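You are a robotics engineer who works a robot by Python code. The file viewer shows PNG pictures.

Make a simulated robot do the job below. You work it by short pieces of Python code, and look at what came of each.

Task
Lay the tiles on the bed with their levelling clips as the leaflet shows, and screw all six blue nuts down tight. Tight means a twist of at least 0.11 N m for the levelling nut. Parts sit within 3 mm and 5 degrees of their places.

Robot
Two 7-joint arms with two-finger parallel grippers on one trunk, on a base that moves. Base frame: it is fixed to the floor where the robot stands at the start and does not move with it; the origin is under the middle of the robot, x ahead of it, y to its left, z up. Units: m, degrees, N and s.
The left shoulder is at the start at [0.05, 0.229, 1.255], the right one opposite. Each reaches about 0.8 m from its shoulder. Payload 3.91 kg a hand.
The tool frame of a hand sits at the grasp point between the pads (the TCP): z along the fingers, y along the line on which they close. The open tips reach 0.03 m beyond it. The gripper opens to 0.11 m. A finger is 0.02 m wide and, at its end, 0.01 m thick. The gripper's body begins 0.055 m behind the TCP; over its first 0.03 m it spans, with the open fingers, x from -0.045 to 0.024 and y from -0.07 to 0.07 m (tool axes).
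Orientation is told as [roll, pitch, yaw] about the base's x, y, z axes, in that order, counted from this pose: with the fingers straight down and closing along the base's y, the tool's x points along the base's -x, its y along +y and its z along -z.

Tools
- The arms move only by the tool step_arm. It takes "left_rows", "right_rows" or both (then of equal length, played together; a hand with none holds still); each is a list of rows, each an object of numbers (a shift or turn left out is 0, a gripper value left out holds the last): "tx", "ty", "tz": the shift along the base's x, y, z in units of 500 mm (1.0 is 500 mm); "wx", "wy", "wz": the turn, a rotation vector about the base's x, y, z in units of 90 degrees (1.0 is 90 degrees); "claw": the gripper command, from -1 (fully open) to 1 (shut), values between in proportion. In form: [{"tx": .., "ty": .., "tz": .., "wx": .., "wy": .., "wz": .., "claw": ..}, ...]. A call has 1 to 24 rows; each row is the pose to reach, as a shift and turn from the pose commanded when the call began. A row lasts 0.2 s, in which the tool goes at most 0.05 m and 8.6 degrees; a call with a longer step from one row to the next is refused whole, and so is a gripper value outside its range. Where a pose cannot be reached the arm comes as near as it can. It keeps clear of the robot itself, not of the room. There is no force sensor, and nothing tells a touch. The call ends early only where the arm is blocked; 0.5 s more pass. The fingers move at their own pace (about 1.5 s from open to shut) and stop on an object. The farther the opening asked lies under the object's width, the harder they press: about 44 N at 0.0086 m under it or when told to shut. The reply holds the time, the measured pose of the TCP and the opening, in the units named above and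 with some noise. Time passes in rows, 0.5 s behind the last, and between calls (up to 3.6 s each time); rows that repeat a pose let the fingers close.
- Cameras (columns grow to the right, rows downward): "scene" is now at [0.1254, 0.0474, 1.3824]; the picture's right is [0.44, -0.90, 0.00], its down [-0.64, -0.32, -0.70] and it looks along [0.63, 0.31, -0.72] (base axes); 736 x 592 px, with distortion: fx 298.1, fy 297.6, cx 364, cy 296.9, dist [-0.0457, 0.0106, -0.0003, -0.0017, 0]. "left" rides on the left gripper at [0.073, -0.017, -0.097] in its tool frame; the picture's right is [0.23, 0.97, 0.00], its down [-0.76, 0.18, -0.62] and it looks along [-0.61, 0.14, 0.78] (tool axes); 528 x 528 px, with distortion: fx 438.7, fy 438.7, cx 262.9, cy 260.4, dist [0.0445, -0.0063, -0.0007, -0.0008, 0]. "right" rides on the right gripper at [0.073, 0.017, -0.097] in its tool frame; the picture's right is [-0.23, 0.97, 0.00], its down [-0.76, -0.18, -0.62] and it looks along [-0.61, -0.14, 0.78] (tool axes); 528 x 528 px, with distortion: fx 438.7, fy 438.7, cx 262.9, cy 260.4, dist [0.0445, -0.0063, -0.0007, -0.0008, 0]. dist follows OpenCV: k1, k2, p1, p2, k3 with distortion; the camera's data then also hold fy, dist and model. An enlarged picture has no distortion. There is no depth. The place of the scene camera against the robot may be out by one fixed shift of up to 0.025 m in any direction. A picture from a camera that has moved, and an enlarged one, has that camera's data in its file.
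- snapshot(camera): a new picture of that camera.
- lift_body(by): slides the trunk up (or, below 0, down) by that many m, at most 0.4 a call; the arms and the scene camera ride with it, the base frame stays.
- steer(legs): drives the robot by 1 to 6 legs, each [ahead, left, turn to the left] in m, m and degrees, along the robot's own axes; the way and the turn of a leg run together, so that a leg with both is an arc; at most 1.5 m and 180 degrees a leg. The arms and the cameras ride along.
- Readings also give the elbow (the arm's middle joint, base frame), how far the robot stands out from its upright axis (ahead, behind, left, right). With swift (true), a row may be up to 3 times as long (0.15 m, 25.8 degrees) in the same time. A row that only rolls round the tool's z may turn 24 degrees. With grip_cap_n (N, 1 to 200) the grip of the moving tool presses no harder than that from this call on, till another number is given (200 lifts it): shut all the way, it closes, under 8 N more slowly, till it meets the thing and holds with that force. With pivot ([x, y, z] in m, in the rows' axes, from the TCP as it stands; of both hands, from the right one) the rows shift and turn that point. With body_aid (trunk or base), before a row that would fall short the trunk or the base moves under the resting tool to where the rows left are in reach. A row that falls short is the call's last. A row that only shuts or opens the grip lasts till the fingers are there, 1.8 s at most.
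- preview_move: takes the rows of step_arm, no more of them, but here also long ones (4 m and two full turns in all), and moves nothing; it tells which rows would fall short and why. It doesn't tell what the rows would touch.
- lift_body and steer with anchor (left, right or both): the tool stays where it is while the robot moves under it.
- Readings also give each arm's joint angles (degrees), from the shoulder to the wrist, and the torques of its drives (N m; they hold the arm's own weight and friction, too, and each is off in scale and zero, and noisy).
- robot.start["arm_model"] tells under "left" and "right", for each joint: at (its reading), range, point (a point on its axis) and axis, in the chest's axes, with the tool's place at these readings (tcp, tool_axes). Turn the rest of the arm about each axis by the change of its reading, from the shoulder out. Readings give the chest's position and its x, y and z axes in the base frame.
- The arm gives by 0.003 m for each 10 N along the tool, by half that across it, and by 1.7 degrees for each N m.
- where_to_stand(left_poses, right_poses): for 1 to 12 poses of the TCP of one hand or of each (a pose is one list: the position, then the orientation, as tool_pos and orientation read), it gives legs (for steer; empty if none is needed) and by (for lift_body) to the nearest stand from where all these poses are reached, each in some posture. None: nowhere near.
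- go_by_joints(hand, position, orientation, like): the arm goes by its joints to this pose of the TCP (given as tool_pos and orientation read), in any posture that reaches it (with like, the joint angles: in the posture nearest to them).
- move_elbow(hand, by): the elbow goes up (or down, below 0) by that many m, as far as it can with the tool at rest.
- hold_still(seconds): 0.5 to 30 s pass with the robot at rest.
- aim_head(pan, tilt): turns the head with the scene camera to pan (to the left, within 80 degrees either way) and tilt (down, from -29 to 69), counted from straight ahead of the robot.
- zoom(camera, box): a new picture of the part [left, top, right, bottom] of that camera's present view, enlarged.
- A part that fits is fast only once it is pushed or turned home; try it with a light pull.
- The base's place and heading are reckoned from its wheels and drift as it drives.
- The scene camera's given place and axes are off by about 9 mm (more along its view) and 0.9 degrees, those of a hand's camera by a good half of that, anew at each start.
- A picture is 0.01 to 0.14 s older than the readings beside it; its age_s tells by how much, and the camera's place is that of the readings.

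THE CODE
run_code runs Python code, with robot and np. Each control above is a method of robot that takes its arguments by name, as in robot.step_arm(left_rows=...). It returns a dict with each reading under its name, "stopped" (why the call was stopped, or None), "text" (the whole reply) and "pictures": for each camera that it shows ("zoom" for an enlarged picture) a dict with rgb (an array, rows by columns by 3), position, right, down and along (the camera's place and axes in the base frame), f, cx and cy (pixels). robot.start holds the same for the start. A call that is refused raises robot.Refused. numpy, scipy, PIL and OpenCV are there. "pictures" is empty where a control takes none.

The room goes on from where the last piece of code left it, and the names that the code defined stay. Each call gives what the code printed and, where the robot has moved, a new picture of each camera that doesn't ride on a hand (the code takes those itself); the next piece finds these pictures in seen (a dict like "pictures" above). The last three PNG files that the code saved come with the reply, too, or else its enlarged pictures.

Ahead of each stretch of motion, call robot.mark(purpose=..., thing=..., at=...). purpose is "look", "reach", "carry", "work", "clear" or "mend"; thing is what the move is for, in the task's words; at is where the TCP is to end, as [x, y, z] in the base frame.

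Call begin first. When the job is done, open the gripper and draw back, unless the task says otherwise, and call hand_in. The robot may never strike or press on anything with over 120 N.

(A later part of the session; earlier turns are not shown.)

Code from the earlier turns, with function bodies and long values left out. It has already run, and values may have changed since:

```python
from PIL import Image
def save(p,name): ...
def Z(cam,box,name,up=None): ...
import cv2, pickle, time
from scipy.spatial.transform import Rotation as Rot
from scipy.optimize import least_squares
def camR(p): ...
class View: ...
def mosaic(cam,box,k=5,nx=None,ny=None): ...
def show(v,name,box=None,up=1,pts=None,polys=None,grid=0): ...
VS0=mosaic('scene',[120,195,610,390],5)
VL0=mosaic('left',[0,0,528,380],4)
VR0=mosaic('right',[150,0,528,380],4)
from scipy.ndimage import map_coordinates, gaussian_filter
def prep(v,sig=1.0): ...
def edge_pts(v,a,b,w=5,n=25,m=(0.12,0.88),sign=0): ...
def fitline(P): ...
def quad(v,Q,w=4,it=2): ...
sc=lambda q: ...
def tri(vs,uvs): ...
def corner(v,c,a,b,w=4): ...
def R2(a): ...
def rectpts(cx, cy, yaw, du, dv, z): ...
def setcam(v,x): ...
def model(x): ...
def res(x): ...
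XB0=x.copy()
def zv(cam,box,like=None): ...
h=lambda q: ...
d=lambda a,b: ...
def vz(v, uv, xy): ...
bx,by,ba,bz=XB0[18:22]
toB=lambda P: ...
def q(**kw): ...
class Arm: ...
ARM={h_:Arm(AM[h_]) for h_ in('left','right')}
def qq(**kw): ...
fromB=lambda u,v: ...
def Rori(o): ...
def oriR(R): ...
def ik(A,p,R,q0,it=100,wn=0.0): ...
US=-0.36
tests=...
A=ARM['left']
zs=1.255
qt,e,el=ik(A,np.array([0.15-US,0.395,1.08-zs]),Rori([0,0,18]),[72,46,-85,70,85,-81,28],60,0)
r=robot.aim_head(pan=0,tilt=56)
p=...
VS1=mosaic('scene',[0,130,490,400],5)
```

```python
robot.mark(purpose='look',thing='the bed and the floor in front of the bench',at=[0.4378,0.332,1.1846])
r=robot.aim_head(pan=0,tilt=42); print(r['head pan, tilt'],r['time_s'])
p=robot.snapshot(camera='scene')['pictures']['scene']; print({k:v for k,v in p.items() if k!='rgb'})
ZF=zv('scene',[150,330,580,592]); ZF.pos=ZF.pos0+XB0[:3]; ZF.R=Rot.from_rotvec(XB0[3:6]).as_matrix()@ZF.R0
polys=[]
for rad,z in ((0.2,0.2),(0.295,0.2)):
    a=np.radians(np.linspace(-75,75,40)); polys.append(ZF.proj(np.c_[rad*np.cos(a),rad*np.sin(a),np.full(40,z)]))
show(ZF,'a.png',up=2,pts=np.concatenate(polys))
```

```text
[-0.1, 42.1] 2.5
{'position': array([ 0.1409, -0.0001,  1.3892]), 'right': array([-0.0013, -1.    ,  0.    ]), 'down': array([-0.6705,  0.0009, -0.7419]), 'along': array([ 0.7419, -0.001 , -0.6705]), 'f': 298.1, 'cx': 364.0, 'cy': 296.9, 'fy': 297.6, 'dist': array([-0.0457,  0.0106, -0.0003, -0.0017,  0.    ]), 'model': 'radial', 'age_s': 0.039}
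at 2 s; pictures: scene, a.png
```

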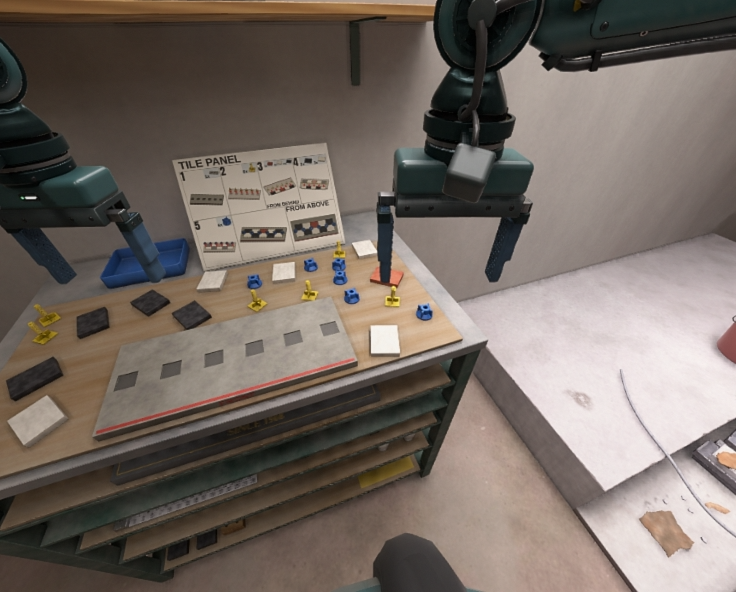

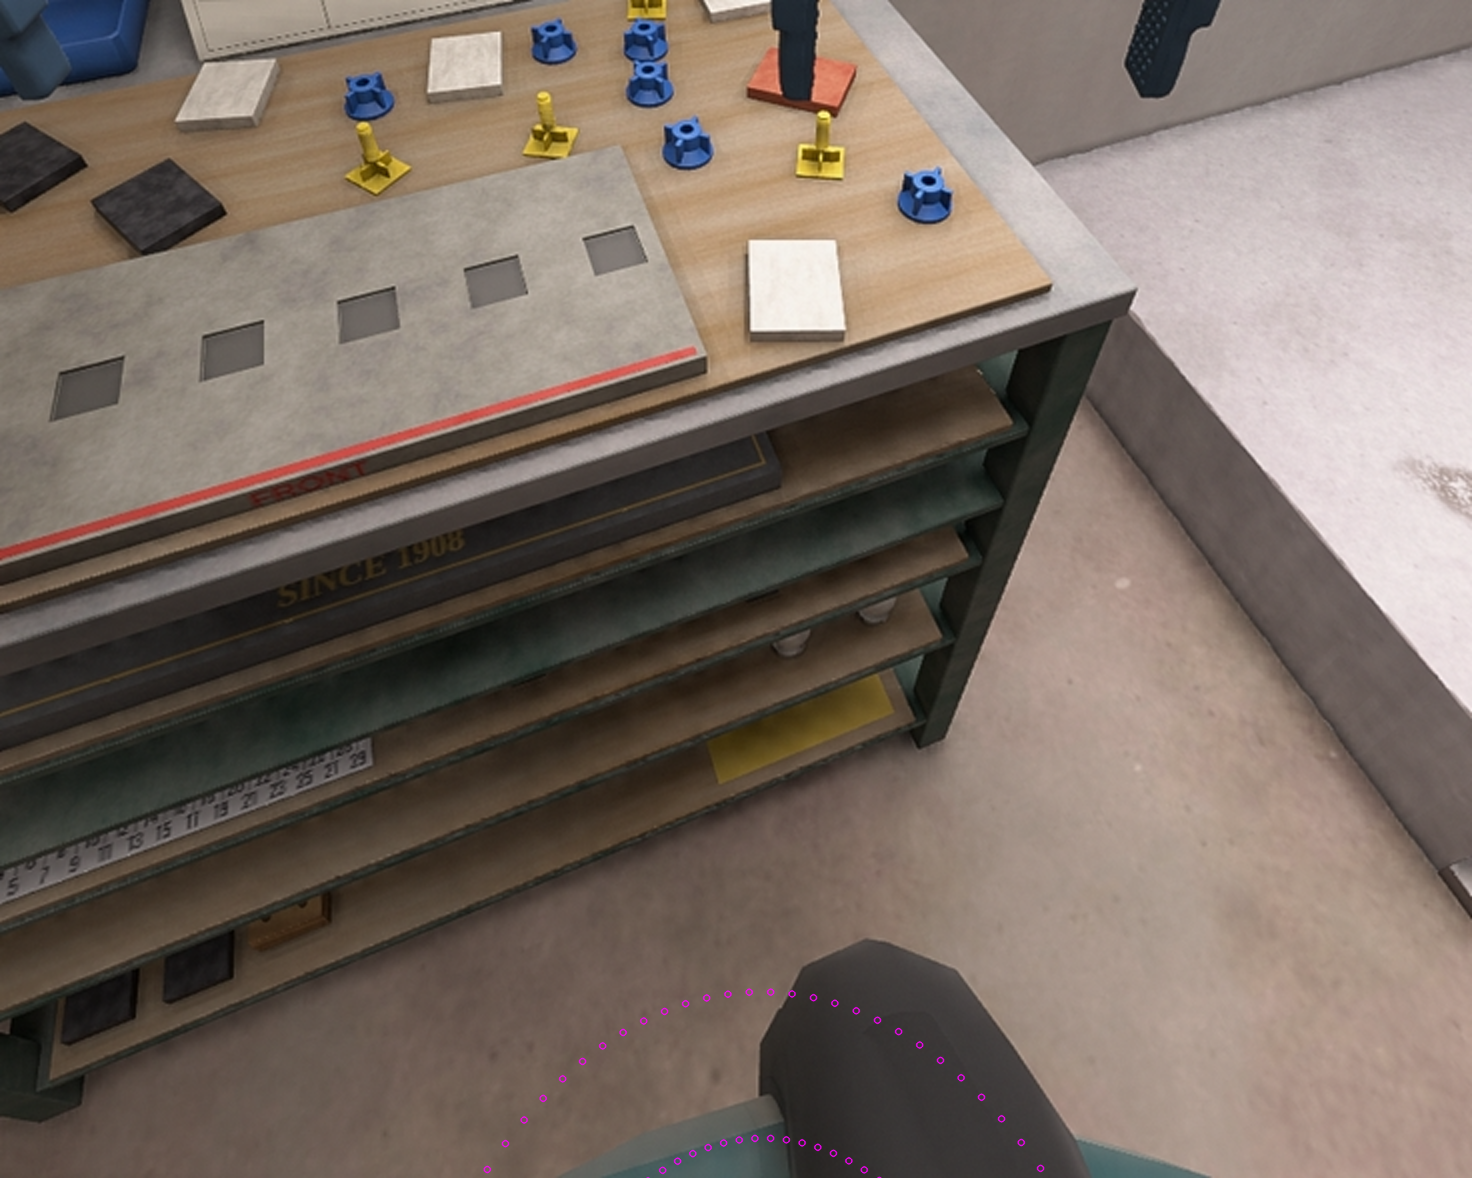

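```python
th=ba; dd=fromB(-0.445,0.0)
V=np.array([[np.sin(th)/th,-(1-np.cos(th))/th],[(1-np.cos(th))/th,np.sin(th)/th]]); leg=np.linalg.solve(V,dd); print(dd,leg)
robot.mark(purpose='reach',thing='the bed, tiles and clips: stand square to the bench',at=[*(dd+R2(th)@[0.438,0.332]),1.1846])
r=robot.steer(legs=[[float(leg[0]),float(leg[1]),float(np.degrees(th))]]); print(r['text'])
```

```text
[0.0919 0.1287] [0.113  0.1117]
time_s: 4.5
left_tool_pos: [0.3953, 0.5898, 1.184]
left_orientation: [0.0, -0.1, 19.5]
left_width: 0.1099
left_joint angles: [-31.4, 129.3, 32.3, 101.1, 121.6, -79.1, 29.4]
left_joint torques: [9.0, 5.83, 5.61, -2.98, 0.01, -0.11, -0.04]
left_elbow: [0.0968, 0.6217, 1.4216]
right_tool_pos: [0.5036, 0.2004, 1.2027]
right_orientation: [0.1, -0.1, 19.3]
right_width: 0.1101
right_joint angles: [127.1, 25.1, -109.7, 101.6, -57.7, 82.1, -111.6]
right_joint torques: [11.24, 0.8, 5.2, -2.35, 0.25, 0.01, 0.17]
right_elbow: [0.4705, -0.1018, 1.425]
trunk travel left (down, up): [-0.475, 0.028]
robot x, y, heading: [0.0891, 0.1325, 19.4]
stands out: [0.485, 0.295, 0.537, 0.407]
chest position: [0.0904, 0.1304, 1.2548]
chest axes: [[0.9429, 0.3331, -0.0002], [-0.3331, 0.9429, -0.0006], [0.0, 0.0006, 1.0]]
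head pan, tilt: [-0.1, 42.1]
at 4 s; pictures: scene
```

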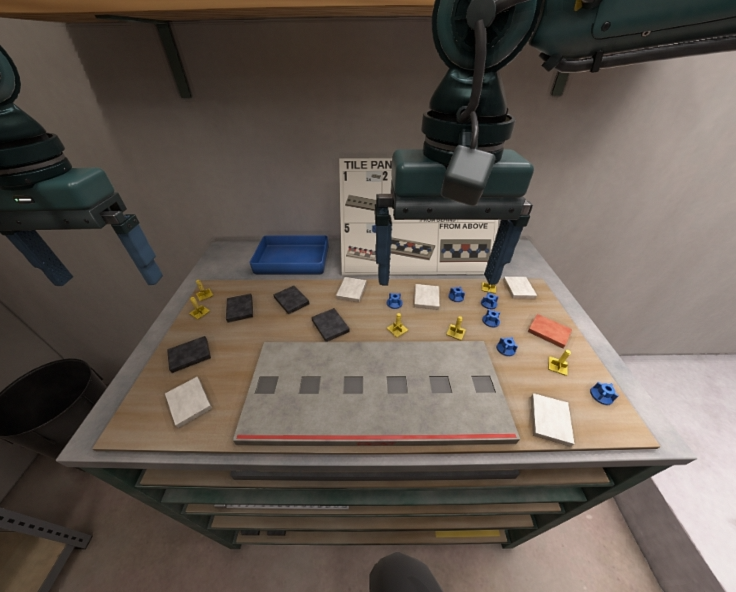

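```python
VS2=mosaic('scene',[90,270,660,470],5)
# mount error of the scene camera, in its own axes
dpS=VS0.R0.T@XB0[:3]; dRS=VS0.R0.T@Rot.from_rotvec(XB0[3:6]).as_matrix()@VS0.R0
def applym(v,dp,dR): v.pos=v.pos0+v.R0@dp; v.R=v.R0@dR
applym(VS2,dpS,dRS)
M=model(XB0)
show(VS2,'a.png',up=0.65,polys=[VS2.proj(M[k]) for k in M],grid=100)
```

```text
at 4 s; pictures: a.png
```

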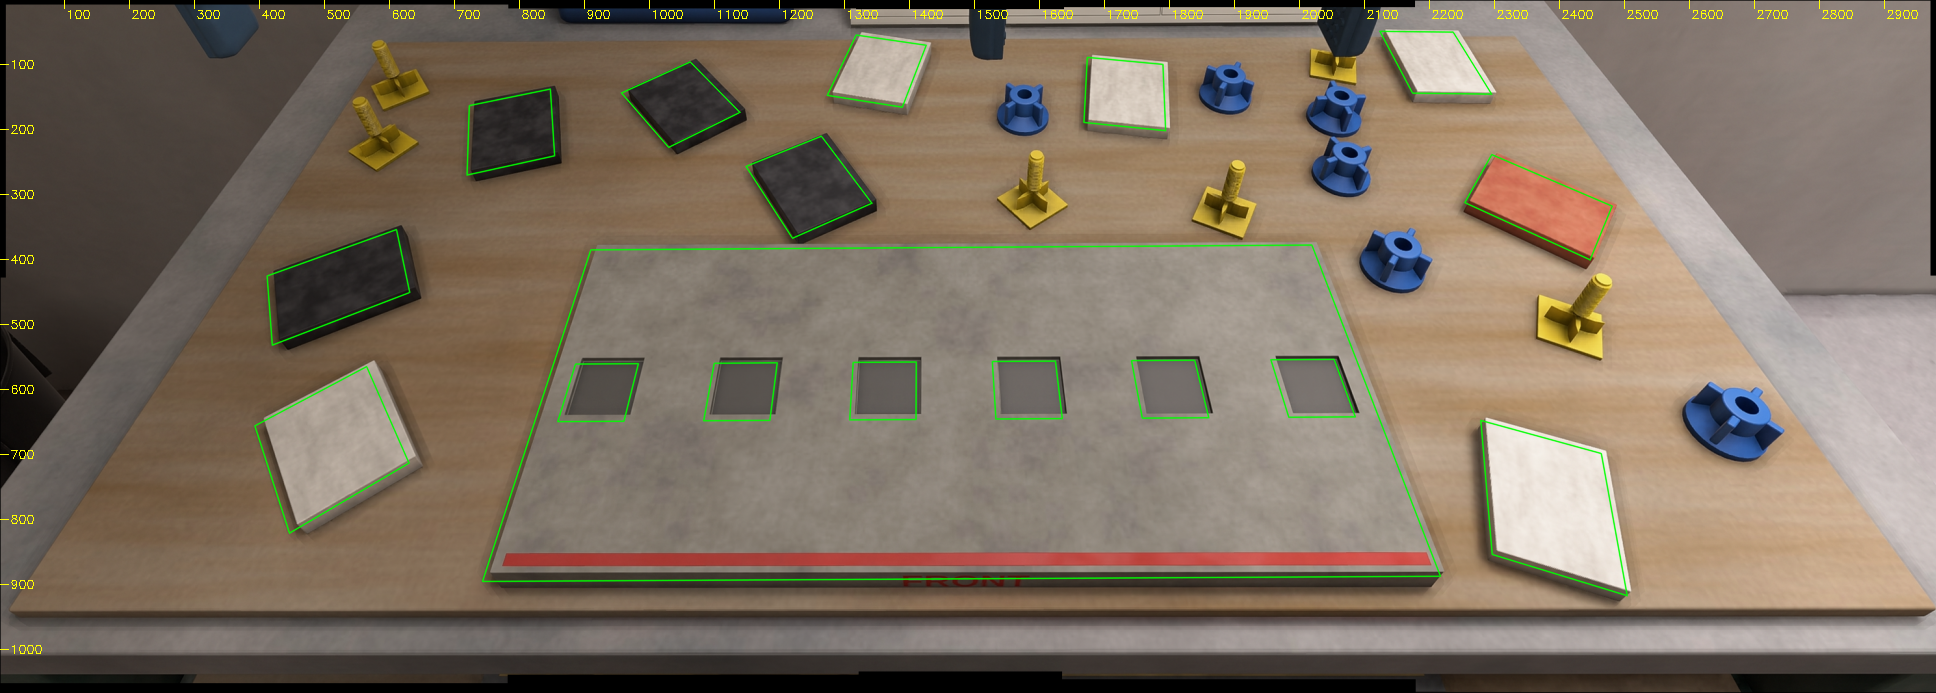

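```python
robot.mark(purpose='reach',thing='the far clips and tiles: close in to the bench',at=[0.3953+0.08*np.cos(ba),0.5898+0.08*np.sin(ba),1.184])
r=robot.steer(legs=[[0.08,0,0]]); print(r['text']); LAST=r
```

```text
time_s: 7.1
left_tool_pos: [0.4158, 0.5966, 1.1846]
left_orientation: [0.0, -0.1, 19.5]
left_width: 0.1099
left_joint angles: [-31.4, 129.3, 32.3, 101.1, 121.6, -79.1, 29.4]
left_joint torques: [9.17, 5.78, 5.33, -2.82, 0.02, -0.12, 0.02]
left_elbow: [0.1184, 0.6313, 1.4213]
right_tool_pos: [0.5245, 0.2067, 1.2027]
right_orientation: [0.1, -0.1, 19.3]
right_width: 0.1101
right_joint angles: [127.1, 25.1, -109.7, 101.6, -57.7, 82.1, -111.6]
right_joint torques: [11.05, 1.02, 5.16, -2.22, 0.23, -0.04, 0.18]
right_elbow: [0.4945, -0.0904, 1.4272]
trunk travel left (down, up): [-0.475, 0.028]
robot x, y, heading: [0.1116, 0.1367, 19.6]
stands out: [0.484, 0.295, 0.536, 0.408]
chest position: [0.1131, 0.1391, 1.2556]
chest axes: [[0.9429, 0.3331, 0.0], [-0.3331, 0.9429, 0.0], [0.0, 0.0, 1.0]]
head pan, tilt: [-0.1, 42.1]
stopped in leg 1: the robot was blocked (the scanner: something stands in the base's way); the commanded pose is now the measured one
at 7 s; pictures: scene
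```

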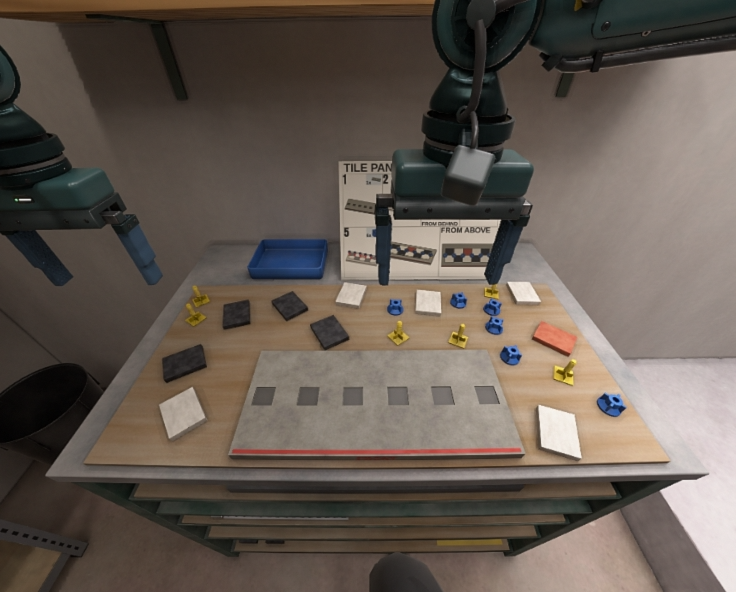

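```python
VL1=mosaic('left',[0,0,528,420],4); VR1=mosaic('right',[0,0,528,420],4); VS3=mosaic('scene',[80,270,680,480],5)
RD1=LAST
show(VL1,'a.png',up=0.7,grid=100); show(VR1,'b.png',up=0.7,grid=100)
for v,hd in((VL0,'left'),(VR0,'right'),(VL1,'left'),(VR1,'right')):
    rd=robot.start if v in(VL0,VR0) else RD1
    Rt=Rori(rd[hd+'_orientation']); print(hd,Rt.T@(v.pos0-rd[hd+'_tool_pos']),np.degrees(Rot.from_matrix(Rt.T@v.R0).as_rotvec()))
```

```text
left [ 0.0724 -0.0175 -0.097 ] [-32.5201 -25.7399  73.8243]
right [ 0.0727  0.0184 -0.0962] [-27.3928 -34.6709  98.7877]
left [ 0.0746 -0.0165 -0.0977] [-32.4832 -25.6153  73.7463]
right [ 0.0738  0.0168 -0.0979] [-27.2926 -34.494   98.6336]
at 7 s; pictures: a.png, b.png
```

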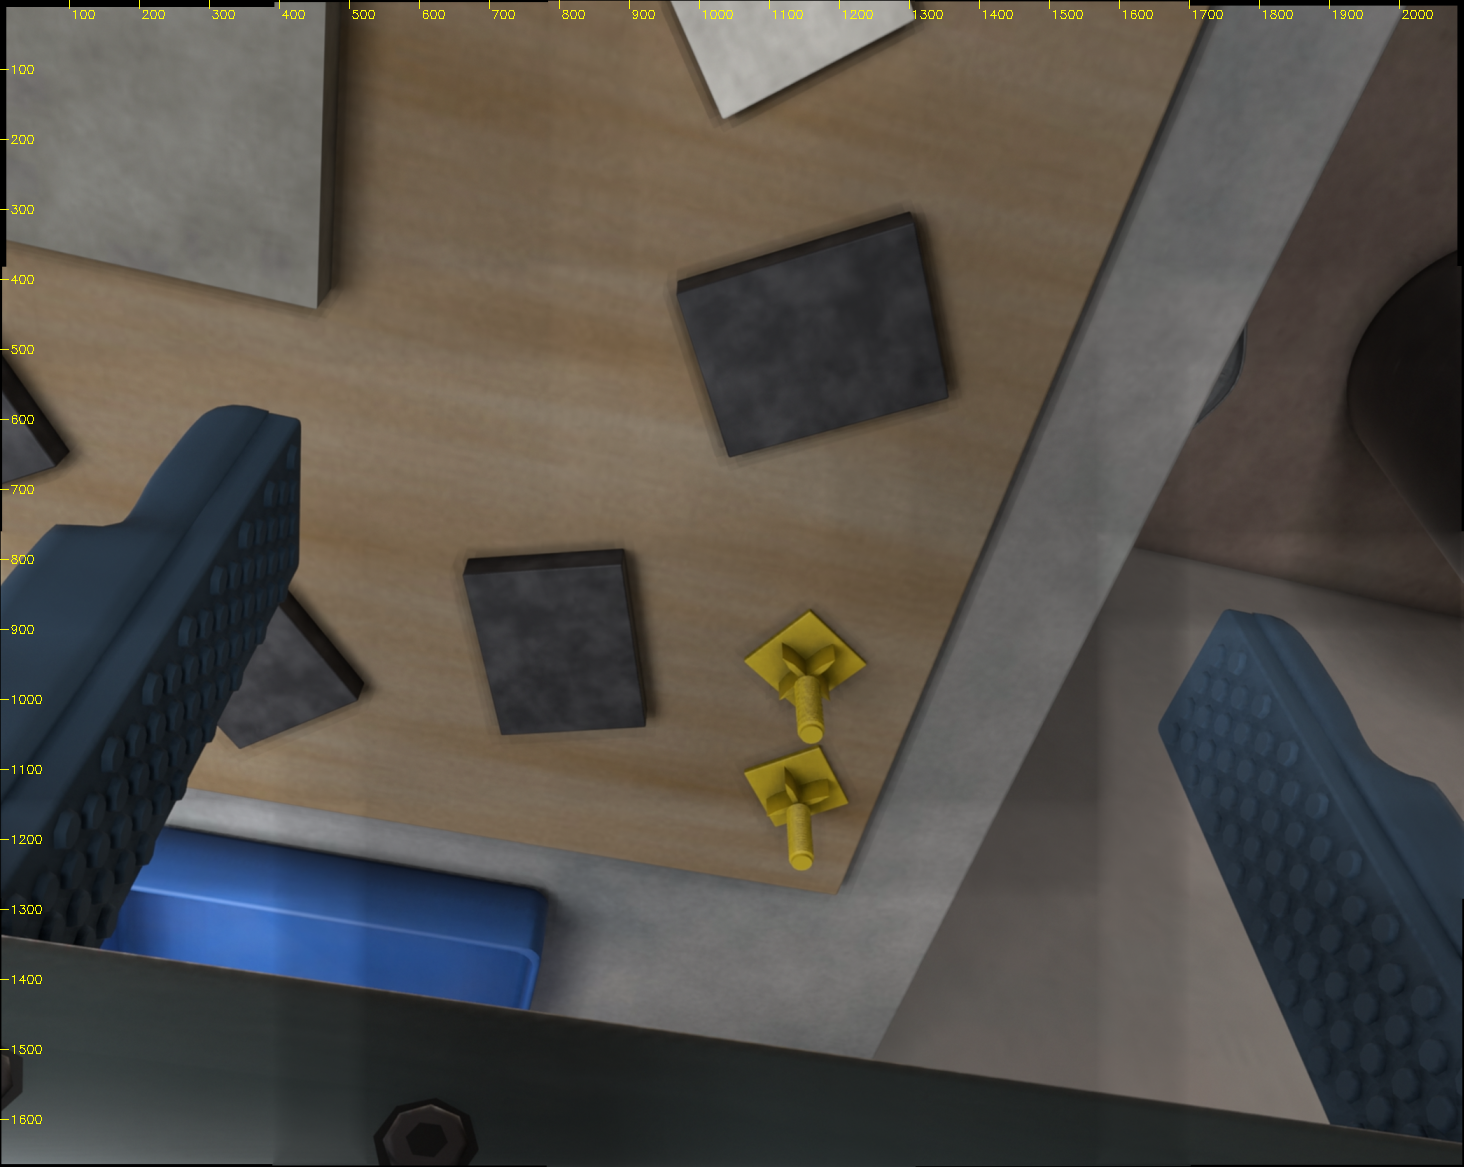

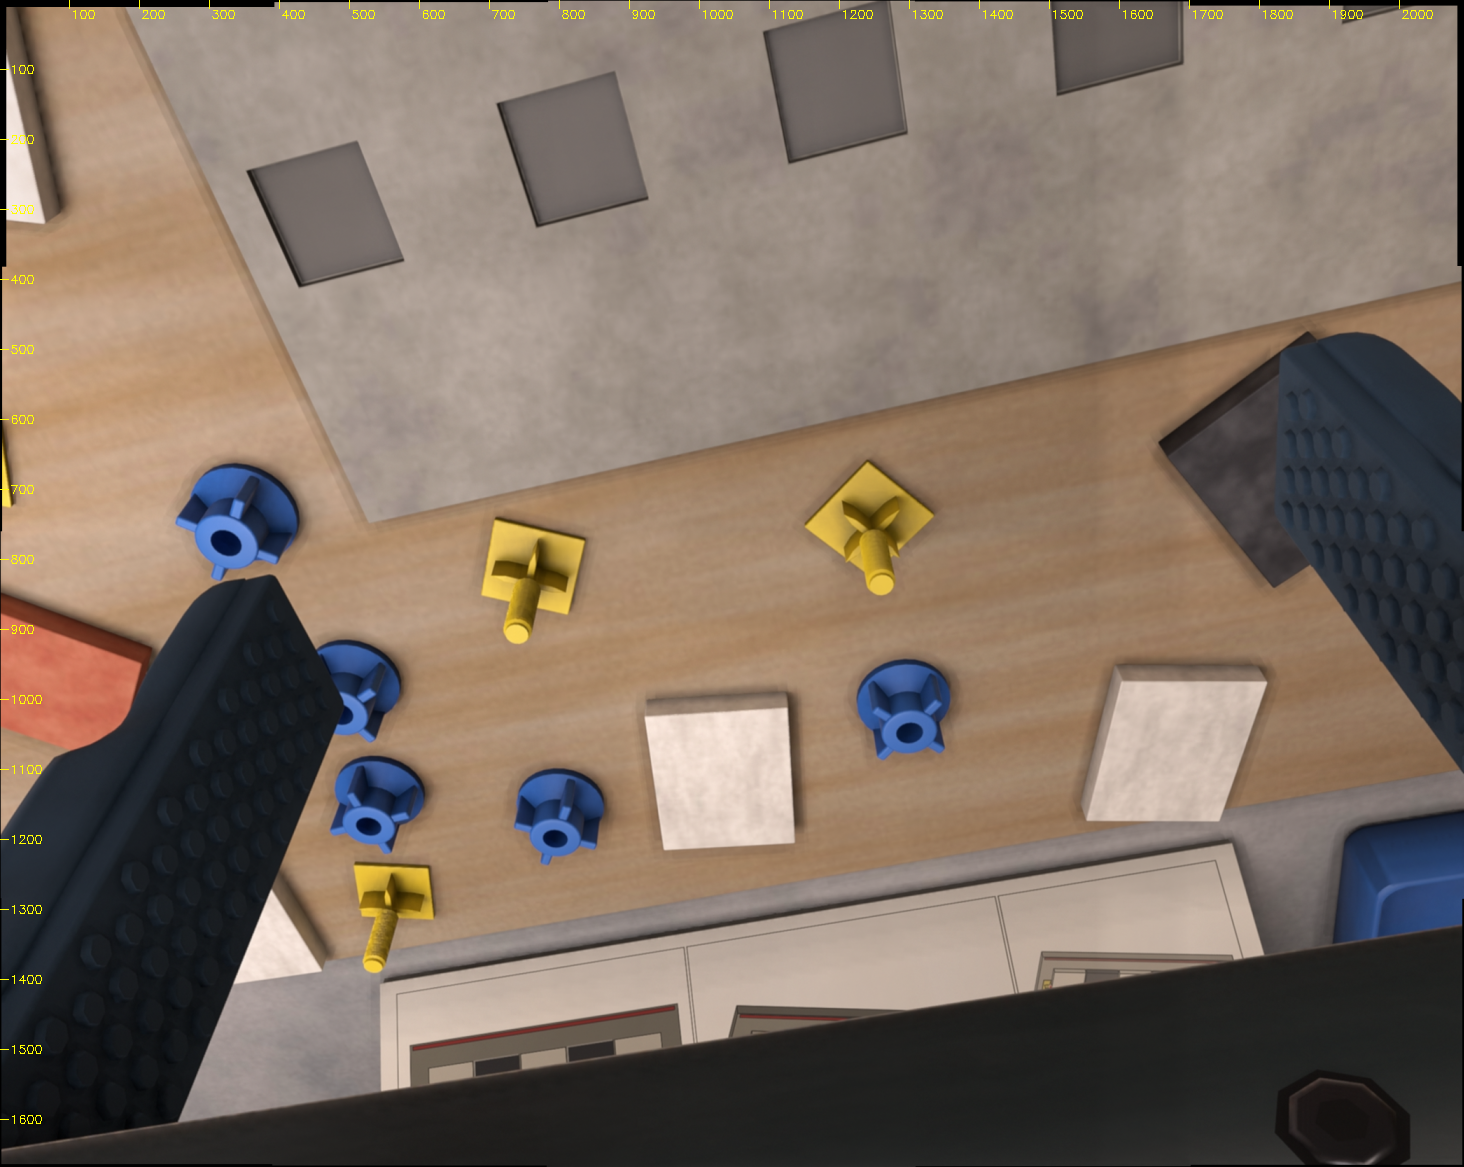

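```python
print(VL0.R0.T@(VR0.pos0-VL0.pos0),VL1.R0.T@(VR1.pos0-VL1.pos0))
print(np.degrees(Rot.from_matrix(VL0.R0.T@VR0.R0).as_rotvec()),np.degrees(Rot.from_matrix(VL1.R0.T@VR1.R0).as_rotvec()))
# nominal mounts (camera in the tool frame)
NOM={}
for hd,vs in(('left',(VL0,VL1)),('right',(VR0,VR1))):
    Rs=[];ps=[]
    for v,rd in zip(vs,(robot.start,RD1)):
        Rt=Rori(rd[hd+'_orientation']); Rs.append(Rt.T@v.R0); ps.append(Rt.T@(v.pos0-rd[hd+'_tool_pos']))
    NOM[hd]=[np.mean(ps,0),Rot.from_matrix(Rs).mean().as_matrix()]; print(NOM[hd][0]); print(NOM[hd][1].T)
def toolview(v,p,R):
    w=View(v.rgb,v.f,v.cx,v.cy,p,R,v.cam)
    if hasattr(v,'g'): w.g=v.g
    return w
def rect(v,o,ex,ey,nx,ny,s):
    gx,gy=np.meshgrid(np.arange(nx),np.arange(ny)); P=np.array(o)+gx[...,None]*s*np.array(ex)+gy[...,None]*s*np.array(ey)
    uv=v.proj(P).astype(np.float32); return cv2.remap(v.rgb,uv[...,0],uv[...,1],cv2.INTER_CUBIC)
ims=[]
for hd,v,x_ in(('left',VL1,XB0[6:12]),('right',VR1,XB0[12:18])):
    w=toolview(v,*NOM[hd])
    for sy in(-1,1):
        im=rect(w,[-0.02,sy*0.055,-0.03],[1,0,0],[0,0,1],400,750,1e-4)
        im=(255*(im/255.)**0.45).astype(np.uint8)
        for xx in(100,200,300): im[::6,xx]=[255,0,0]
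        im[600,::6]=[255,0,0]; im[300,::6]=[255,0,0]
        ims.append(im)
Image.fromarray(np.hstack(ims)).save('a.png')
```

```text
[-0.3521 -0.0753 -0.0845] [-0.3545 -0.0749 -0.0836]
[ -0.1089 -16.6226  20.6493] [ -0.045  -16.5048  20.6428]
[ 0.0735 -0.017  -0.0974]
[[ 0.2275  0.9738 -0.0014]
 [-0.7625  0.1773 -0.6222]
 [-0.6056  0.1426  0.7829]]
[ 0.0733  0.0176 -0.097 ]
[[-0.227   0.9739  0.0013]
 [-0.7618 -0.1767 -0.6233]
 [-0.6068 -0.1425  0.782 ]]
at 7 s; pictures: a.png
```

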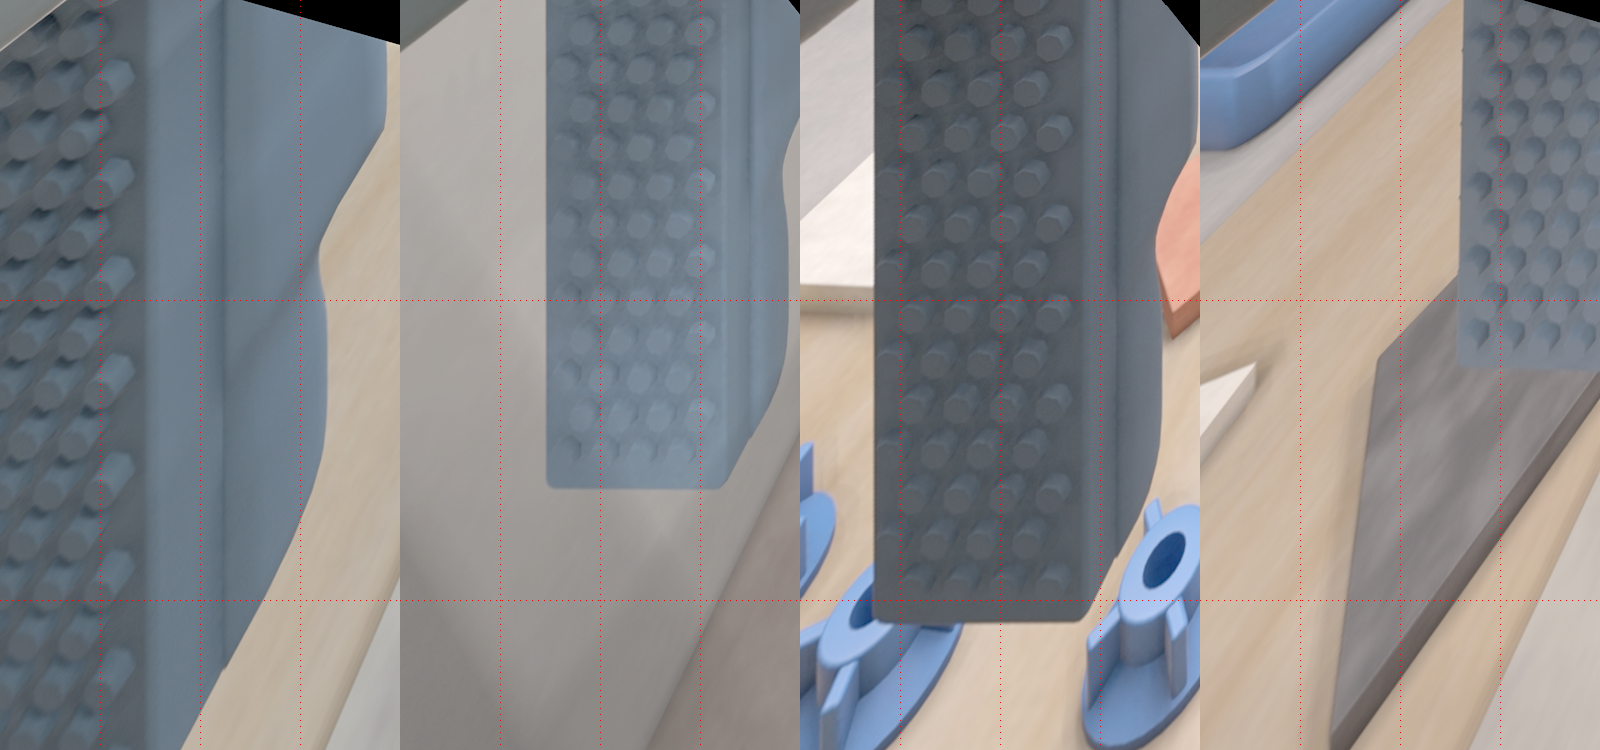

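```python
s7=lambda q:(np.array(q,float)+0.5)/0.7-0.5
def enh(v,name,box,up=2,polys=None,pts=None):
    im=(255*(v.rgb/255.)**0.5).astype(np.uint8); show(im,name,box=box,up=up,grid=50,polys=polys,pts=pts)
enh(VL1,'a.png',[0,550,480,1150],2); enh(VL1,'b.png',[1620,830,2090,1430],2); enh(VR1,'c.png',[1750,440,2090,1100],2)
```

```text
at 7 s; pictures: a.png, b.png, c.png
```

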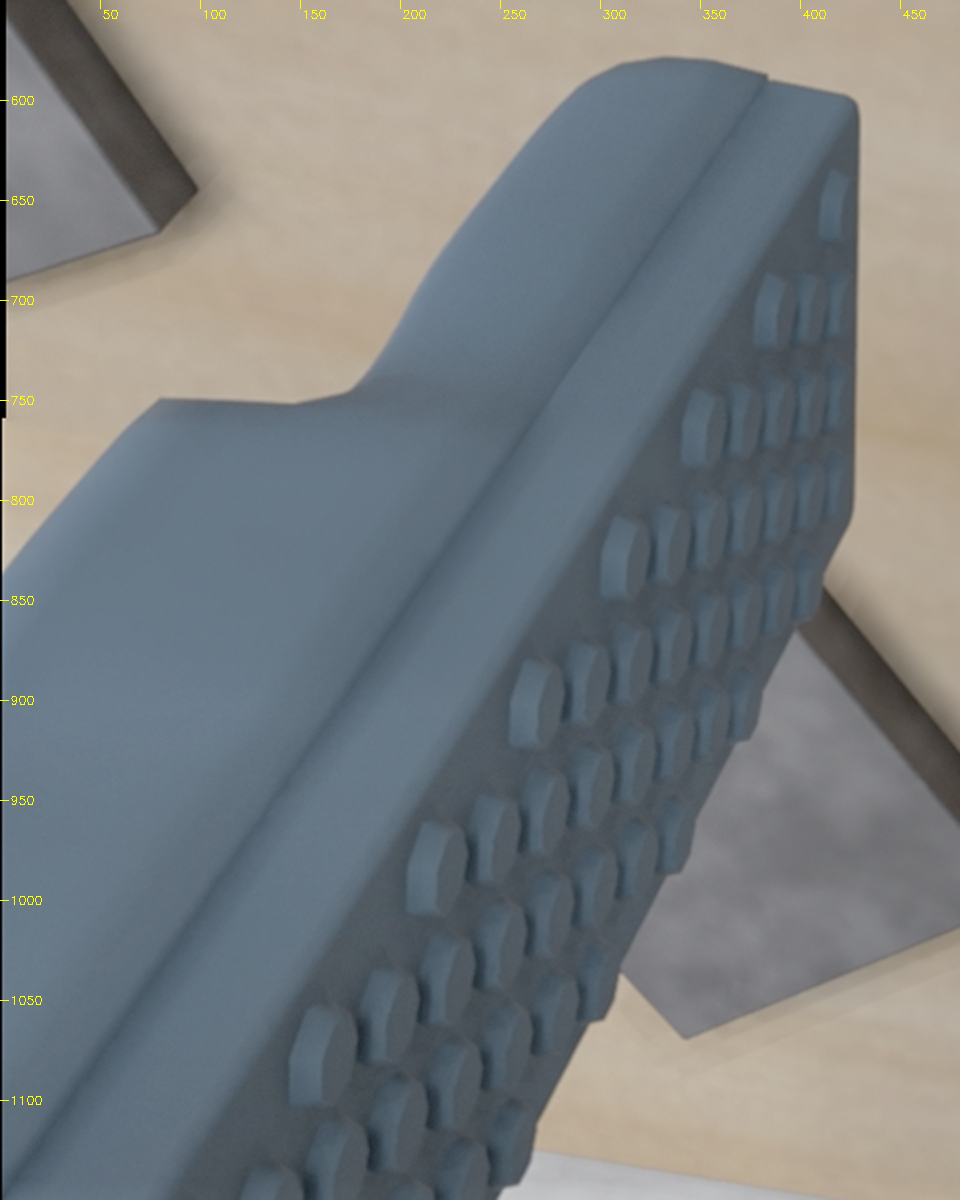

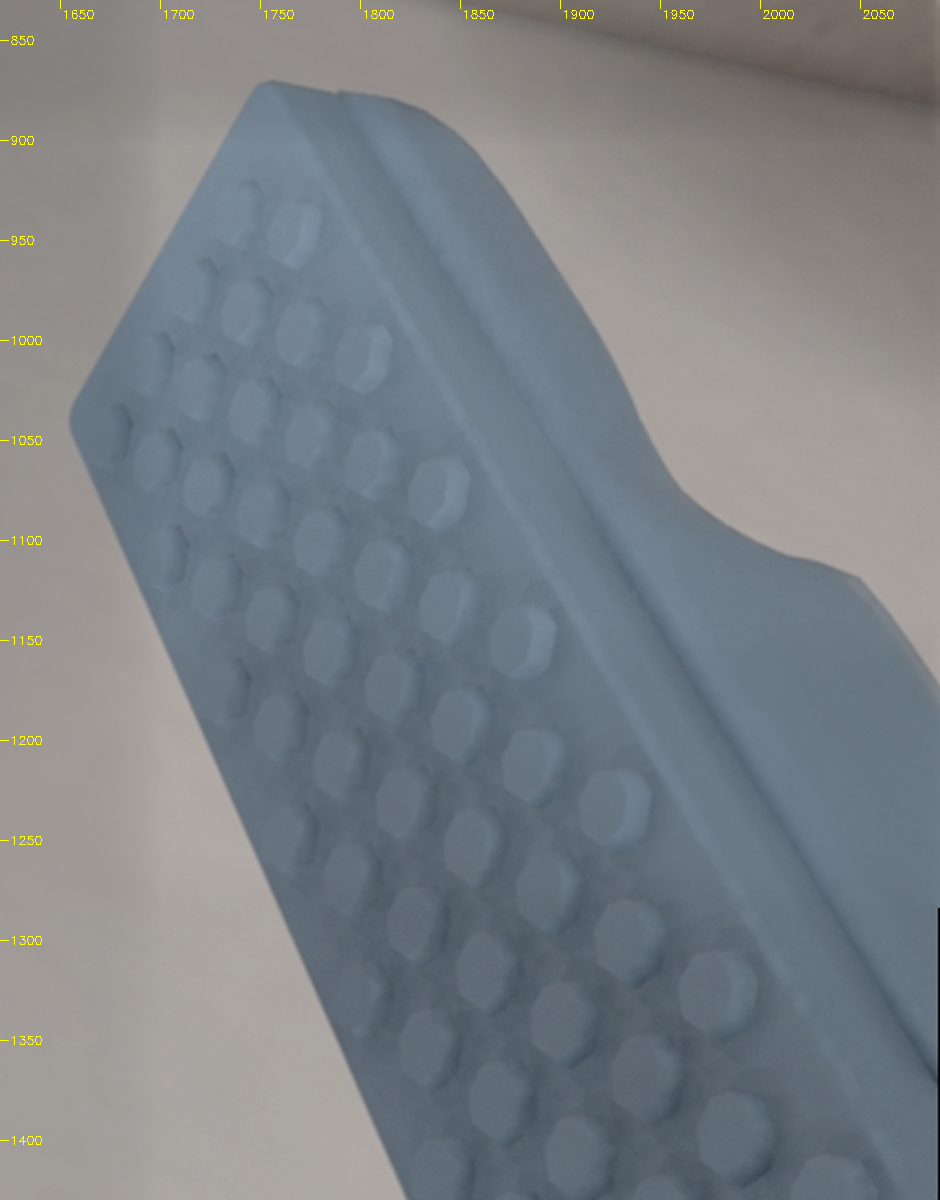

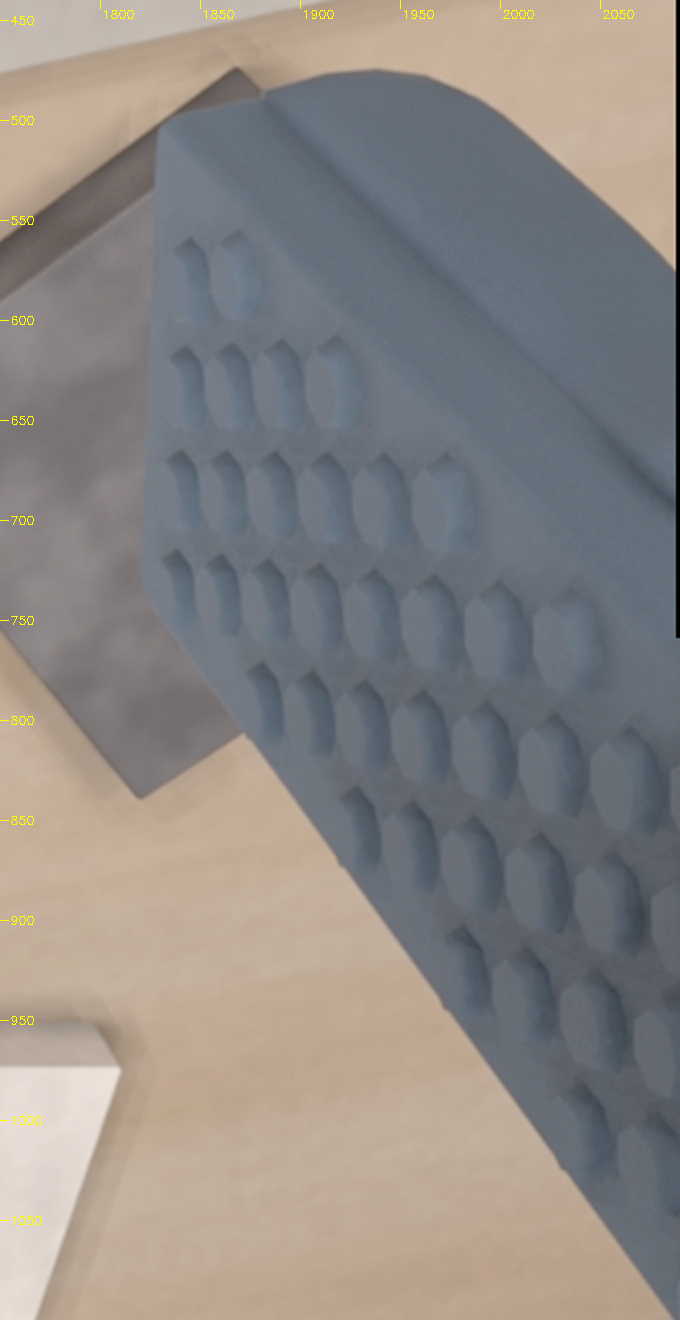

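```python
# edge samples: (finger sign, kind, a, b) in mosaic pixels
EL={'left':[(-1,'tip',(429,615),(427,795)),(-1,'far',(425,815),(150,1340)),(-1,'tipy',(388,590),(420,597)),
            (1,'tip',(1745,877),(1658,1030)),(1,'far',(1658,1050),(1890,1580)),(1,'tipy',(1758,870),(1786,876))],
    'right':[(1,'tip',(1829,545),(1821,725)),(1,'far',(1825,742),(2080,1090)),(1,'tipy',(1836,499),(1878,489)),
            (-1,'tip',tuple(s7((277,581))),tuple(s7((341,697)))),(-1,'far',tuple(s7((341,715))),tuple(s7((182,1112)))),(-1,'tipy',tuple(s7((250,579))),tuple(s7((268,575))))]}
FV={'left':VL1,'right':VR1}
EP={}
for hd in EL:
    v=FV[hd]; gv=View((255*(v.rgb/255.)**0.5).astype(np.uint8),v.f,v.cx,v.cy,v.pos0,v.R0)
    EP[hd]=[]
    for sg,kind,a,b in EL[hd]:
        P,w_=edge_pts(gv,a,b,6,n=60 if kind!='tipy' else 8,m=(0.02,0.98)); l,rms=fitline(P); keep=np.abs(P@l[:2]+l[2])<1.0
        EP[hd].append((sg,kind,P[keep])); print(hd,sg,kind,keep.sum(),round(rms,2))
def linedist(w,uv,p0,d,r):  # signed distance of the rays from a 3d line, less the edge's radius
    D=w.ray(uv); n=np.cross(D,d); n/=np.linalg.norm(n,axis=1)[:,None]; return np.abs(n@(p0-w.pos))-r
def mount(hd,x): return NOM[hd][0]+x[:3],Rot.from_rotvec(x[3:6]).as_matrix()@NOM[hd][1]
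def fres(x,pri=True):
    r=[]; W,rr,y0=x[12:15]
    for i,hd in enumerate(('left','right')):
        w=toolview(FV[hd],*mount(hd,x[6*i:6*i+6]))
        for sg,kind,P in EP[hd]:
            if kind=='tip': e=linedist(w,P,np.array([0,sg*(y0+rr),0.03-rr]),[1,0,0],rr)
            if kind=='far': e=linedist(w,P,np.array([-W/2+rr,sg*(y0+rr),0]),[0,0,1],rr)
            if kind=='tipy': e=linedist(w,P,np.array([W/2-rr,0,0.03-rr]),[0,1,0],rr)
            r.append(e/1e-4/np.sqrt(len(P)/ (4 if kind!='tipy' else 2)))
        r.append(x[6*i:6*i+3]/0.004); r.append(x[6*i+3:6*i+6]/np.radians(0.4))
    r.append([(W-0.02)/0.001,(rr-0.001)/0.0003,(y0-0.0555)/0.0005])
    return np.concatenate(r)
x=np.r_[np.zeros(12),0.02,0.001,0.0555]; x[1]=-0.007; x[7]=-0.005
for rr0 in (1,):
    s_=least_squares(fres,x,x_scale=0.001); x=s_.x; print(s_.cost)
sd=np.sqrt(np.diag(np.linalg.inv(s_.jac.T@s_.jac)))
for i in (0,1): print(x[6*i:6*i+3]*1000,np.degrees(x[6*i+3:6*i+6]),'sd',sd[6*i:6*i+3]*1000,np.degrees(sd[6*i+3:6*i+6]))
print(x[12:]); XF=x.copy()
def pads(x,s=0.5e-4):
    ims=[]
    for i,hd in enumerate(('left','right')):
        w=toolview(FV[hd],*mount(hd,x[6*i:6*i+6]))
        for sy in(-1,1):
            im=rect(w,[-0.0115,sy*0.055,-0.025],[1,0,0],[0,0,1],460,1140,s).astype(np.float32).mean(-1)
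            im=np.log(im+3); im=im-gaussian_filter(im,40); im=np.clip(128+im*600,0,255).astype(np.uint8)
            ims.append(np.dstack([im]*3))
    return ims
Image.fromarray(np.hstack(pads(XF))).save('a.png')
```

```text
left -1 tip 60 0.1
left -1 far 38 0.14
left -1 tipy 8 0.05
left 1 tip 60 0.05
left 1 far 60 0.07
left 1 tipy 8 0.05
right 1 tip 60 0.19
right 1 far 55 0.09
right 1 tipy 7 0.18
right -1 tip 50 0.09
right -1 far 60 0.09
right -1 tipy 8 0.04
10.211238758256592
[ 3.6458 -5.8425  0.2175] [ 0.0168 -0.1946  0.1924] sd [0.7081 0.3668 1.0645] [0.09   0.1935 0.0832]
[-3.7368 -5.5088  4.0866] [-0.3236  0.4901  0.5304] sd [0.6945 0.3724 1.2566] [0.1078 0.2002 0.0872]
[0.0199 0.0003 0.0556]
at 7 s; pictures: a.png
```

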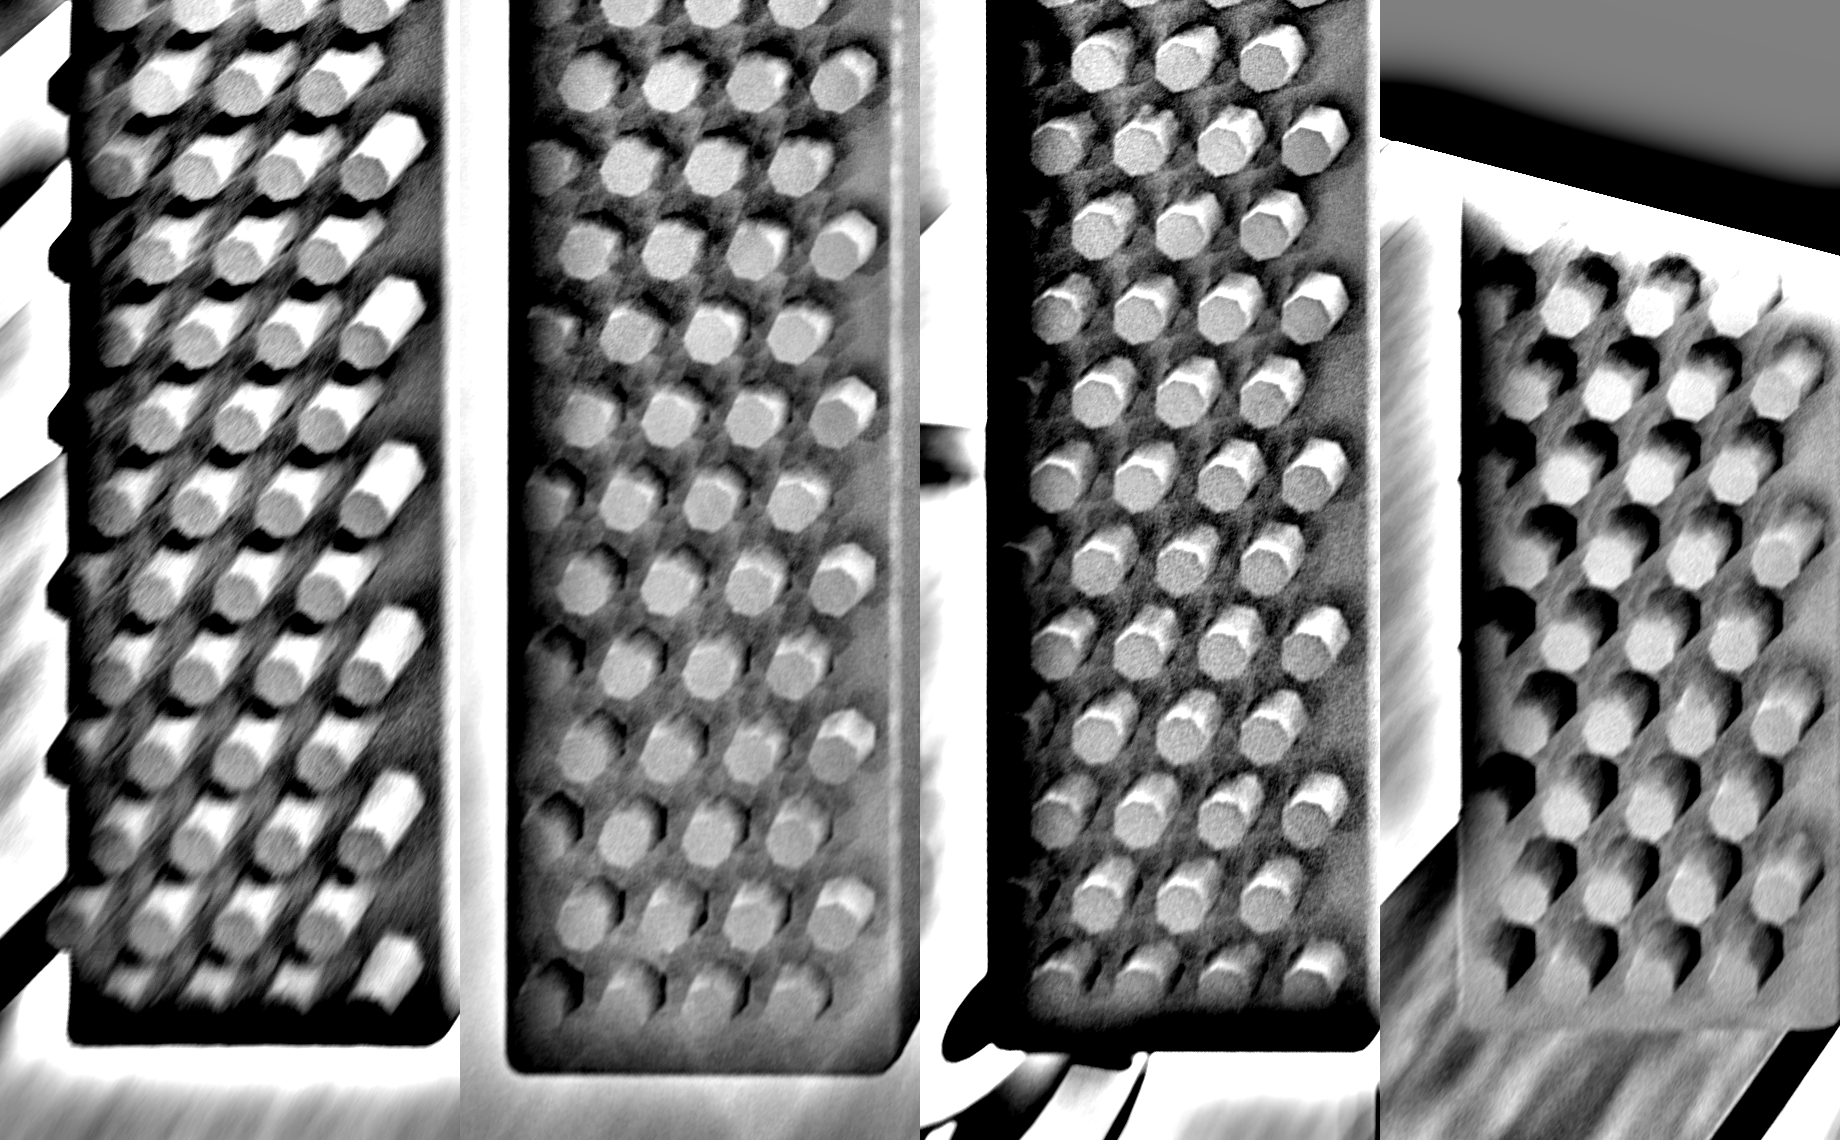

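```python
ST={('left',-1):(0,[(1,932,[None,155,238,321]),(2,850,[None,197,281,364]),(4,683,[None,197,281,365]),(6,516,[115,197,282,365]),(8,347,[None,197,282,365]),(10,178,[114,197,282,365]),(11,93,[None,156,240,324])]),
('left',1):(460,[(1,919,[584,667,749,833]),(2,837,[None,624,708,793]),(5,588,[584,666,750,834]),(7,421,[585,668,752,834]),(10,171,[None,626,710,793]),(11,86,[588,671,753,836])]),
('right',-1):(920,[(1,908,[None,1097,1181,1264]),(2,824,[1056,1140,1222,1307]),(6,487,[1055,1139,1223,1306]),(10,150,[1054,1138,1222,1306]),(11,66,[None,1096,1180,1264])]),
('right',1):(1380,[(1,900,[1525,1608,1692,1776]),(2,817,[None,1567,1651,1734]),(4,649,[None,1567,1651,1734]),(6,482,[None,1567,1651,1735]),(7,398,[1525,1609,1692,1777])])}
SP={}
for (hd,sg),(off,rows) in ST.items():
    i_=0 if hd=='left' else 1; w=toolview(FV[hd],*mount(hd,XF[6*i_:6*i_+6])); L=[]
    for j,y,xs in rows:
        for i,xx in enumerate(xs):
            if xx is not None: L.append((i,j,*w.proj([-0.0115+(xx-off)*0.5e-4,sg*0.055,-0.025+y*0.5e-4])))
    SP[hd,sg]=np.array(L)
def studs(i,j,sg,x,ys): 
    p,q_,z0,xo=x; return np.c_[(i-1.5)*p-sg*((-1.)**j*p/4+xo),np.full(len(i),sg*ys),z0-j*q_]
def fres2(x):
    r=[]; W,rr,y0=x[12:15]; ys=x[15]
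    for i,hd in enumerate(('left','right')):
        w=toolview(FV[hd],*mount(hd,x[6*i:6*i+6]))
        for sg,kind,P in EP[hd]:
            if kind=='tip': e=linedist(w,P,np.array([0,sg*(y0+rr),x[20]-rr]),[1,0,0],rr)
            if kind=='far': e=linedist(w,P,np.array([-W/2+rr,sg*(y0+rr),0]),[0,0,1],rr)
            if kind=='tipy': e=linedist(w,P,np.array([W/2-rr,0,x[20]-rr]),[0,1,0],rr)
            r.append(e/0.5e-4/np.sqrt(len(P)/ (4 if kind!='tipy' else 2)))
        for sg in(-1,1):
            L=SP[hd,sg]; r.append(((w.proj(studs(L[:,0],L[:,1],sg,x[16:20],ys))-L[:,2:])/1.2).ravel())
        r.append(x[6*i:6*i+3]/0.004); r.append(x[6*i+3:6*i+6]/np.radians(0.4))
    r.append([(W-0.02)/0.001,(rr-0.0007)/0.0005,(ys-0.055)/0.0002,(x[20]-0.03)/0.00001])
    return np.concatenate(r)
x=np.r_[XF,0.055,0.0042,0.0042,0.025,0,0.03]
s_=least_squares(fres2,x,x_scale=0.001); x=s_.x; print(s_.cost,len(s_.fun))
sd=np.sqrt(np.diag(np.linalg.inv(s_.jac.T@s_.jac)))
for i in (0,1): print(x[6*i:6*i+3]*1000,np.degrees(x[6*i+3:6*i+6]),'sd',sd[6*i:6*i+3]*1000,np.degrees(sd[6*i+3:6*i+6]))
print(x[12:]*1000, sd[12:]*1000); XF2=x.copy()
MNT={hd:mount(hd,XF2[6*i:6*i+6]) for i,hd in enumerate(('left','right'))}
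```

```text
27.08344385945702 650
[ 3.544  -6.141  -0.0773] [-0.0207  0.0129  0.1211] sd [0.2899 0.1323 0.4648] [0.0315 0.0522 0.0287]
[-4.2683 -5.4399  5.2862] [-0.3033  0.3903  0.604 ] sd [0.2646 0.1388 0.4443] [0.0412 0.0584 0.0341]
[19.4202  0.0513 55.6743 55.0299  4.1785  4.1922 25.5118 -0.0984 30.    ] [0.0817 0.0111 0.2    0.1961 0.0185 0.0156 0.0497 0.018  0.01  ]
at 7 s; pictures: none, as the robot has not moved
```

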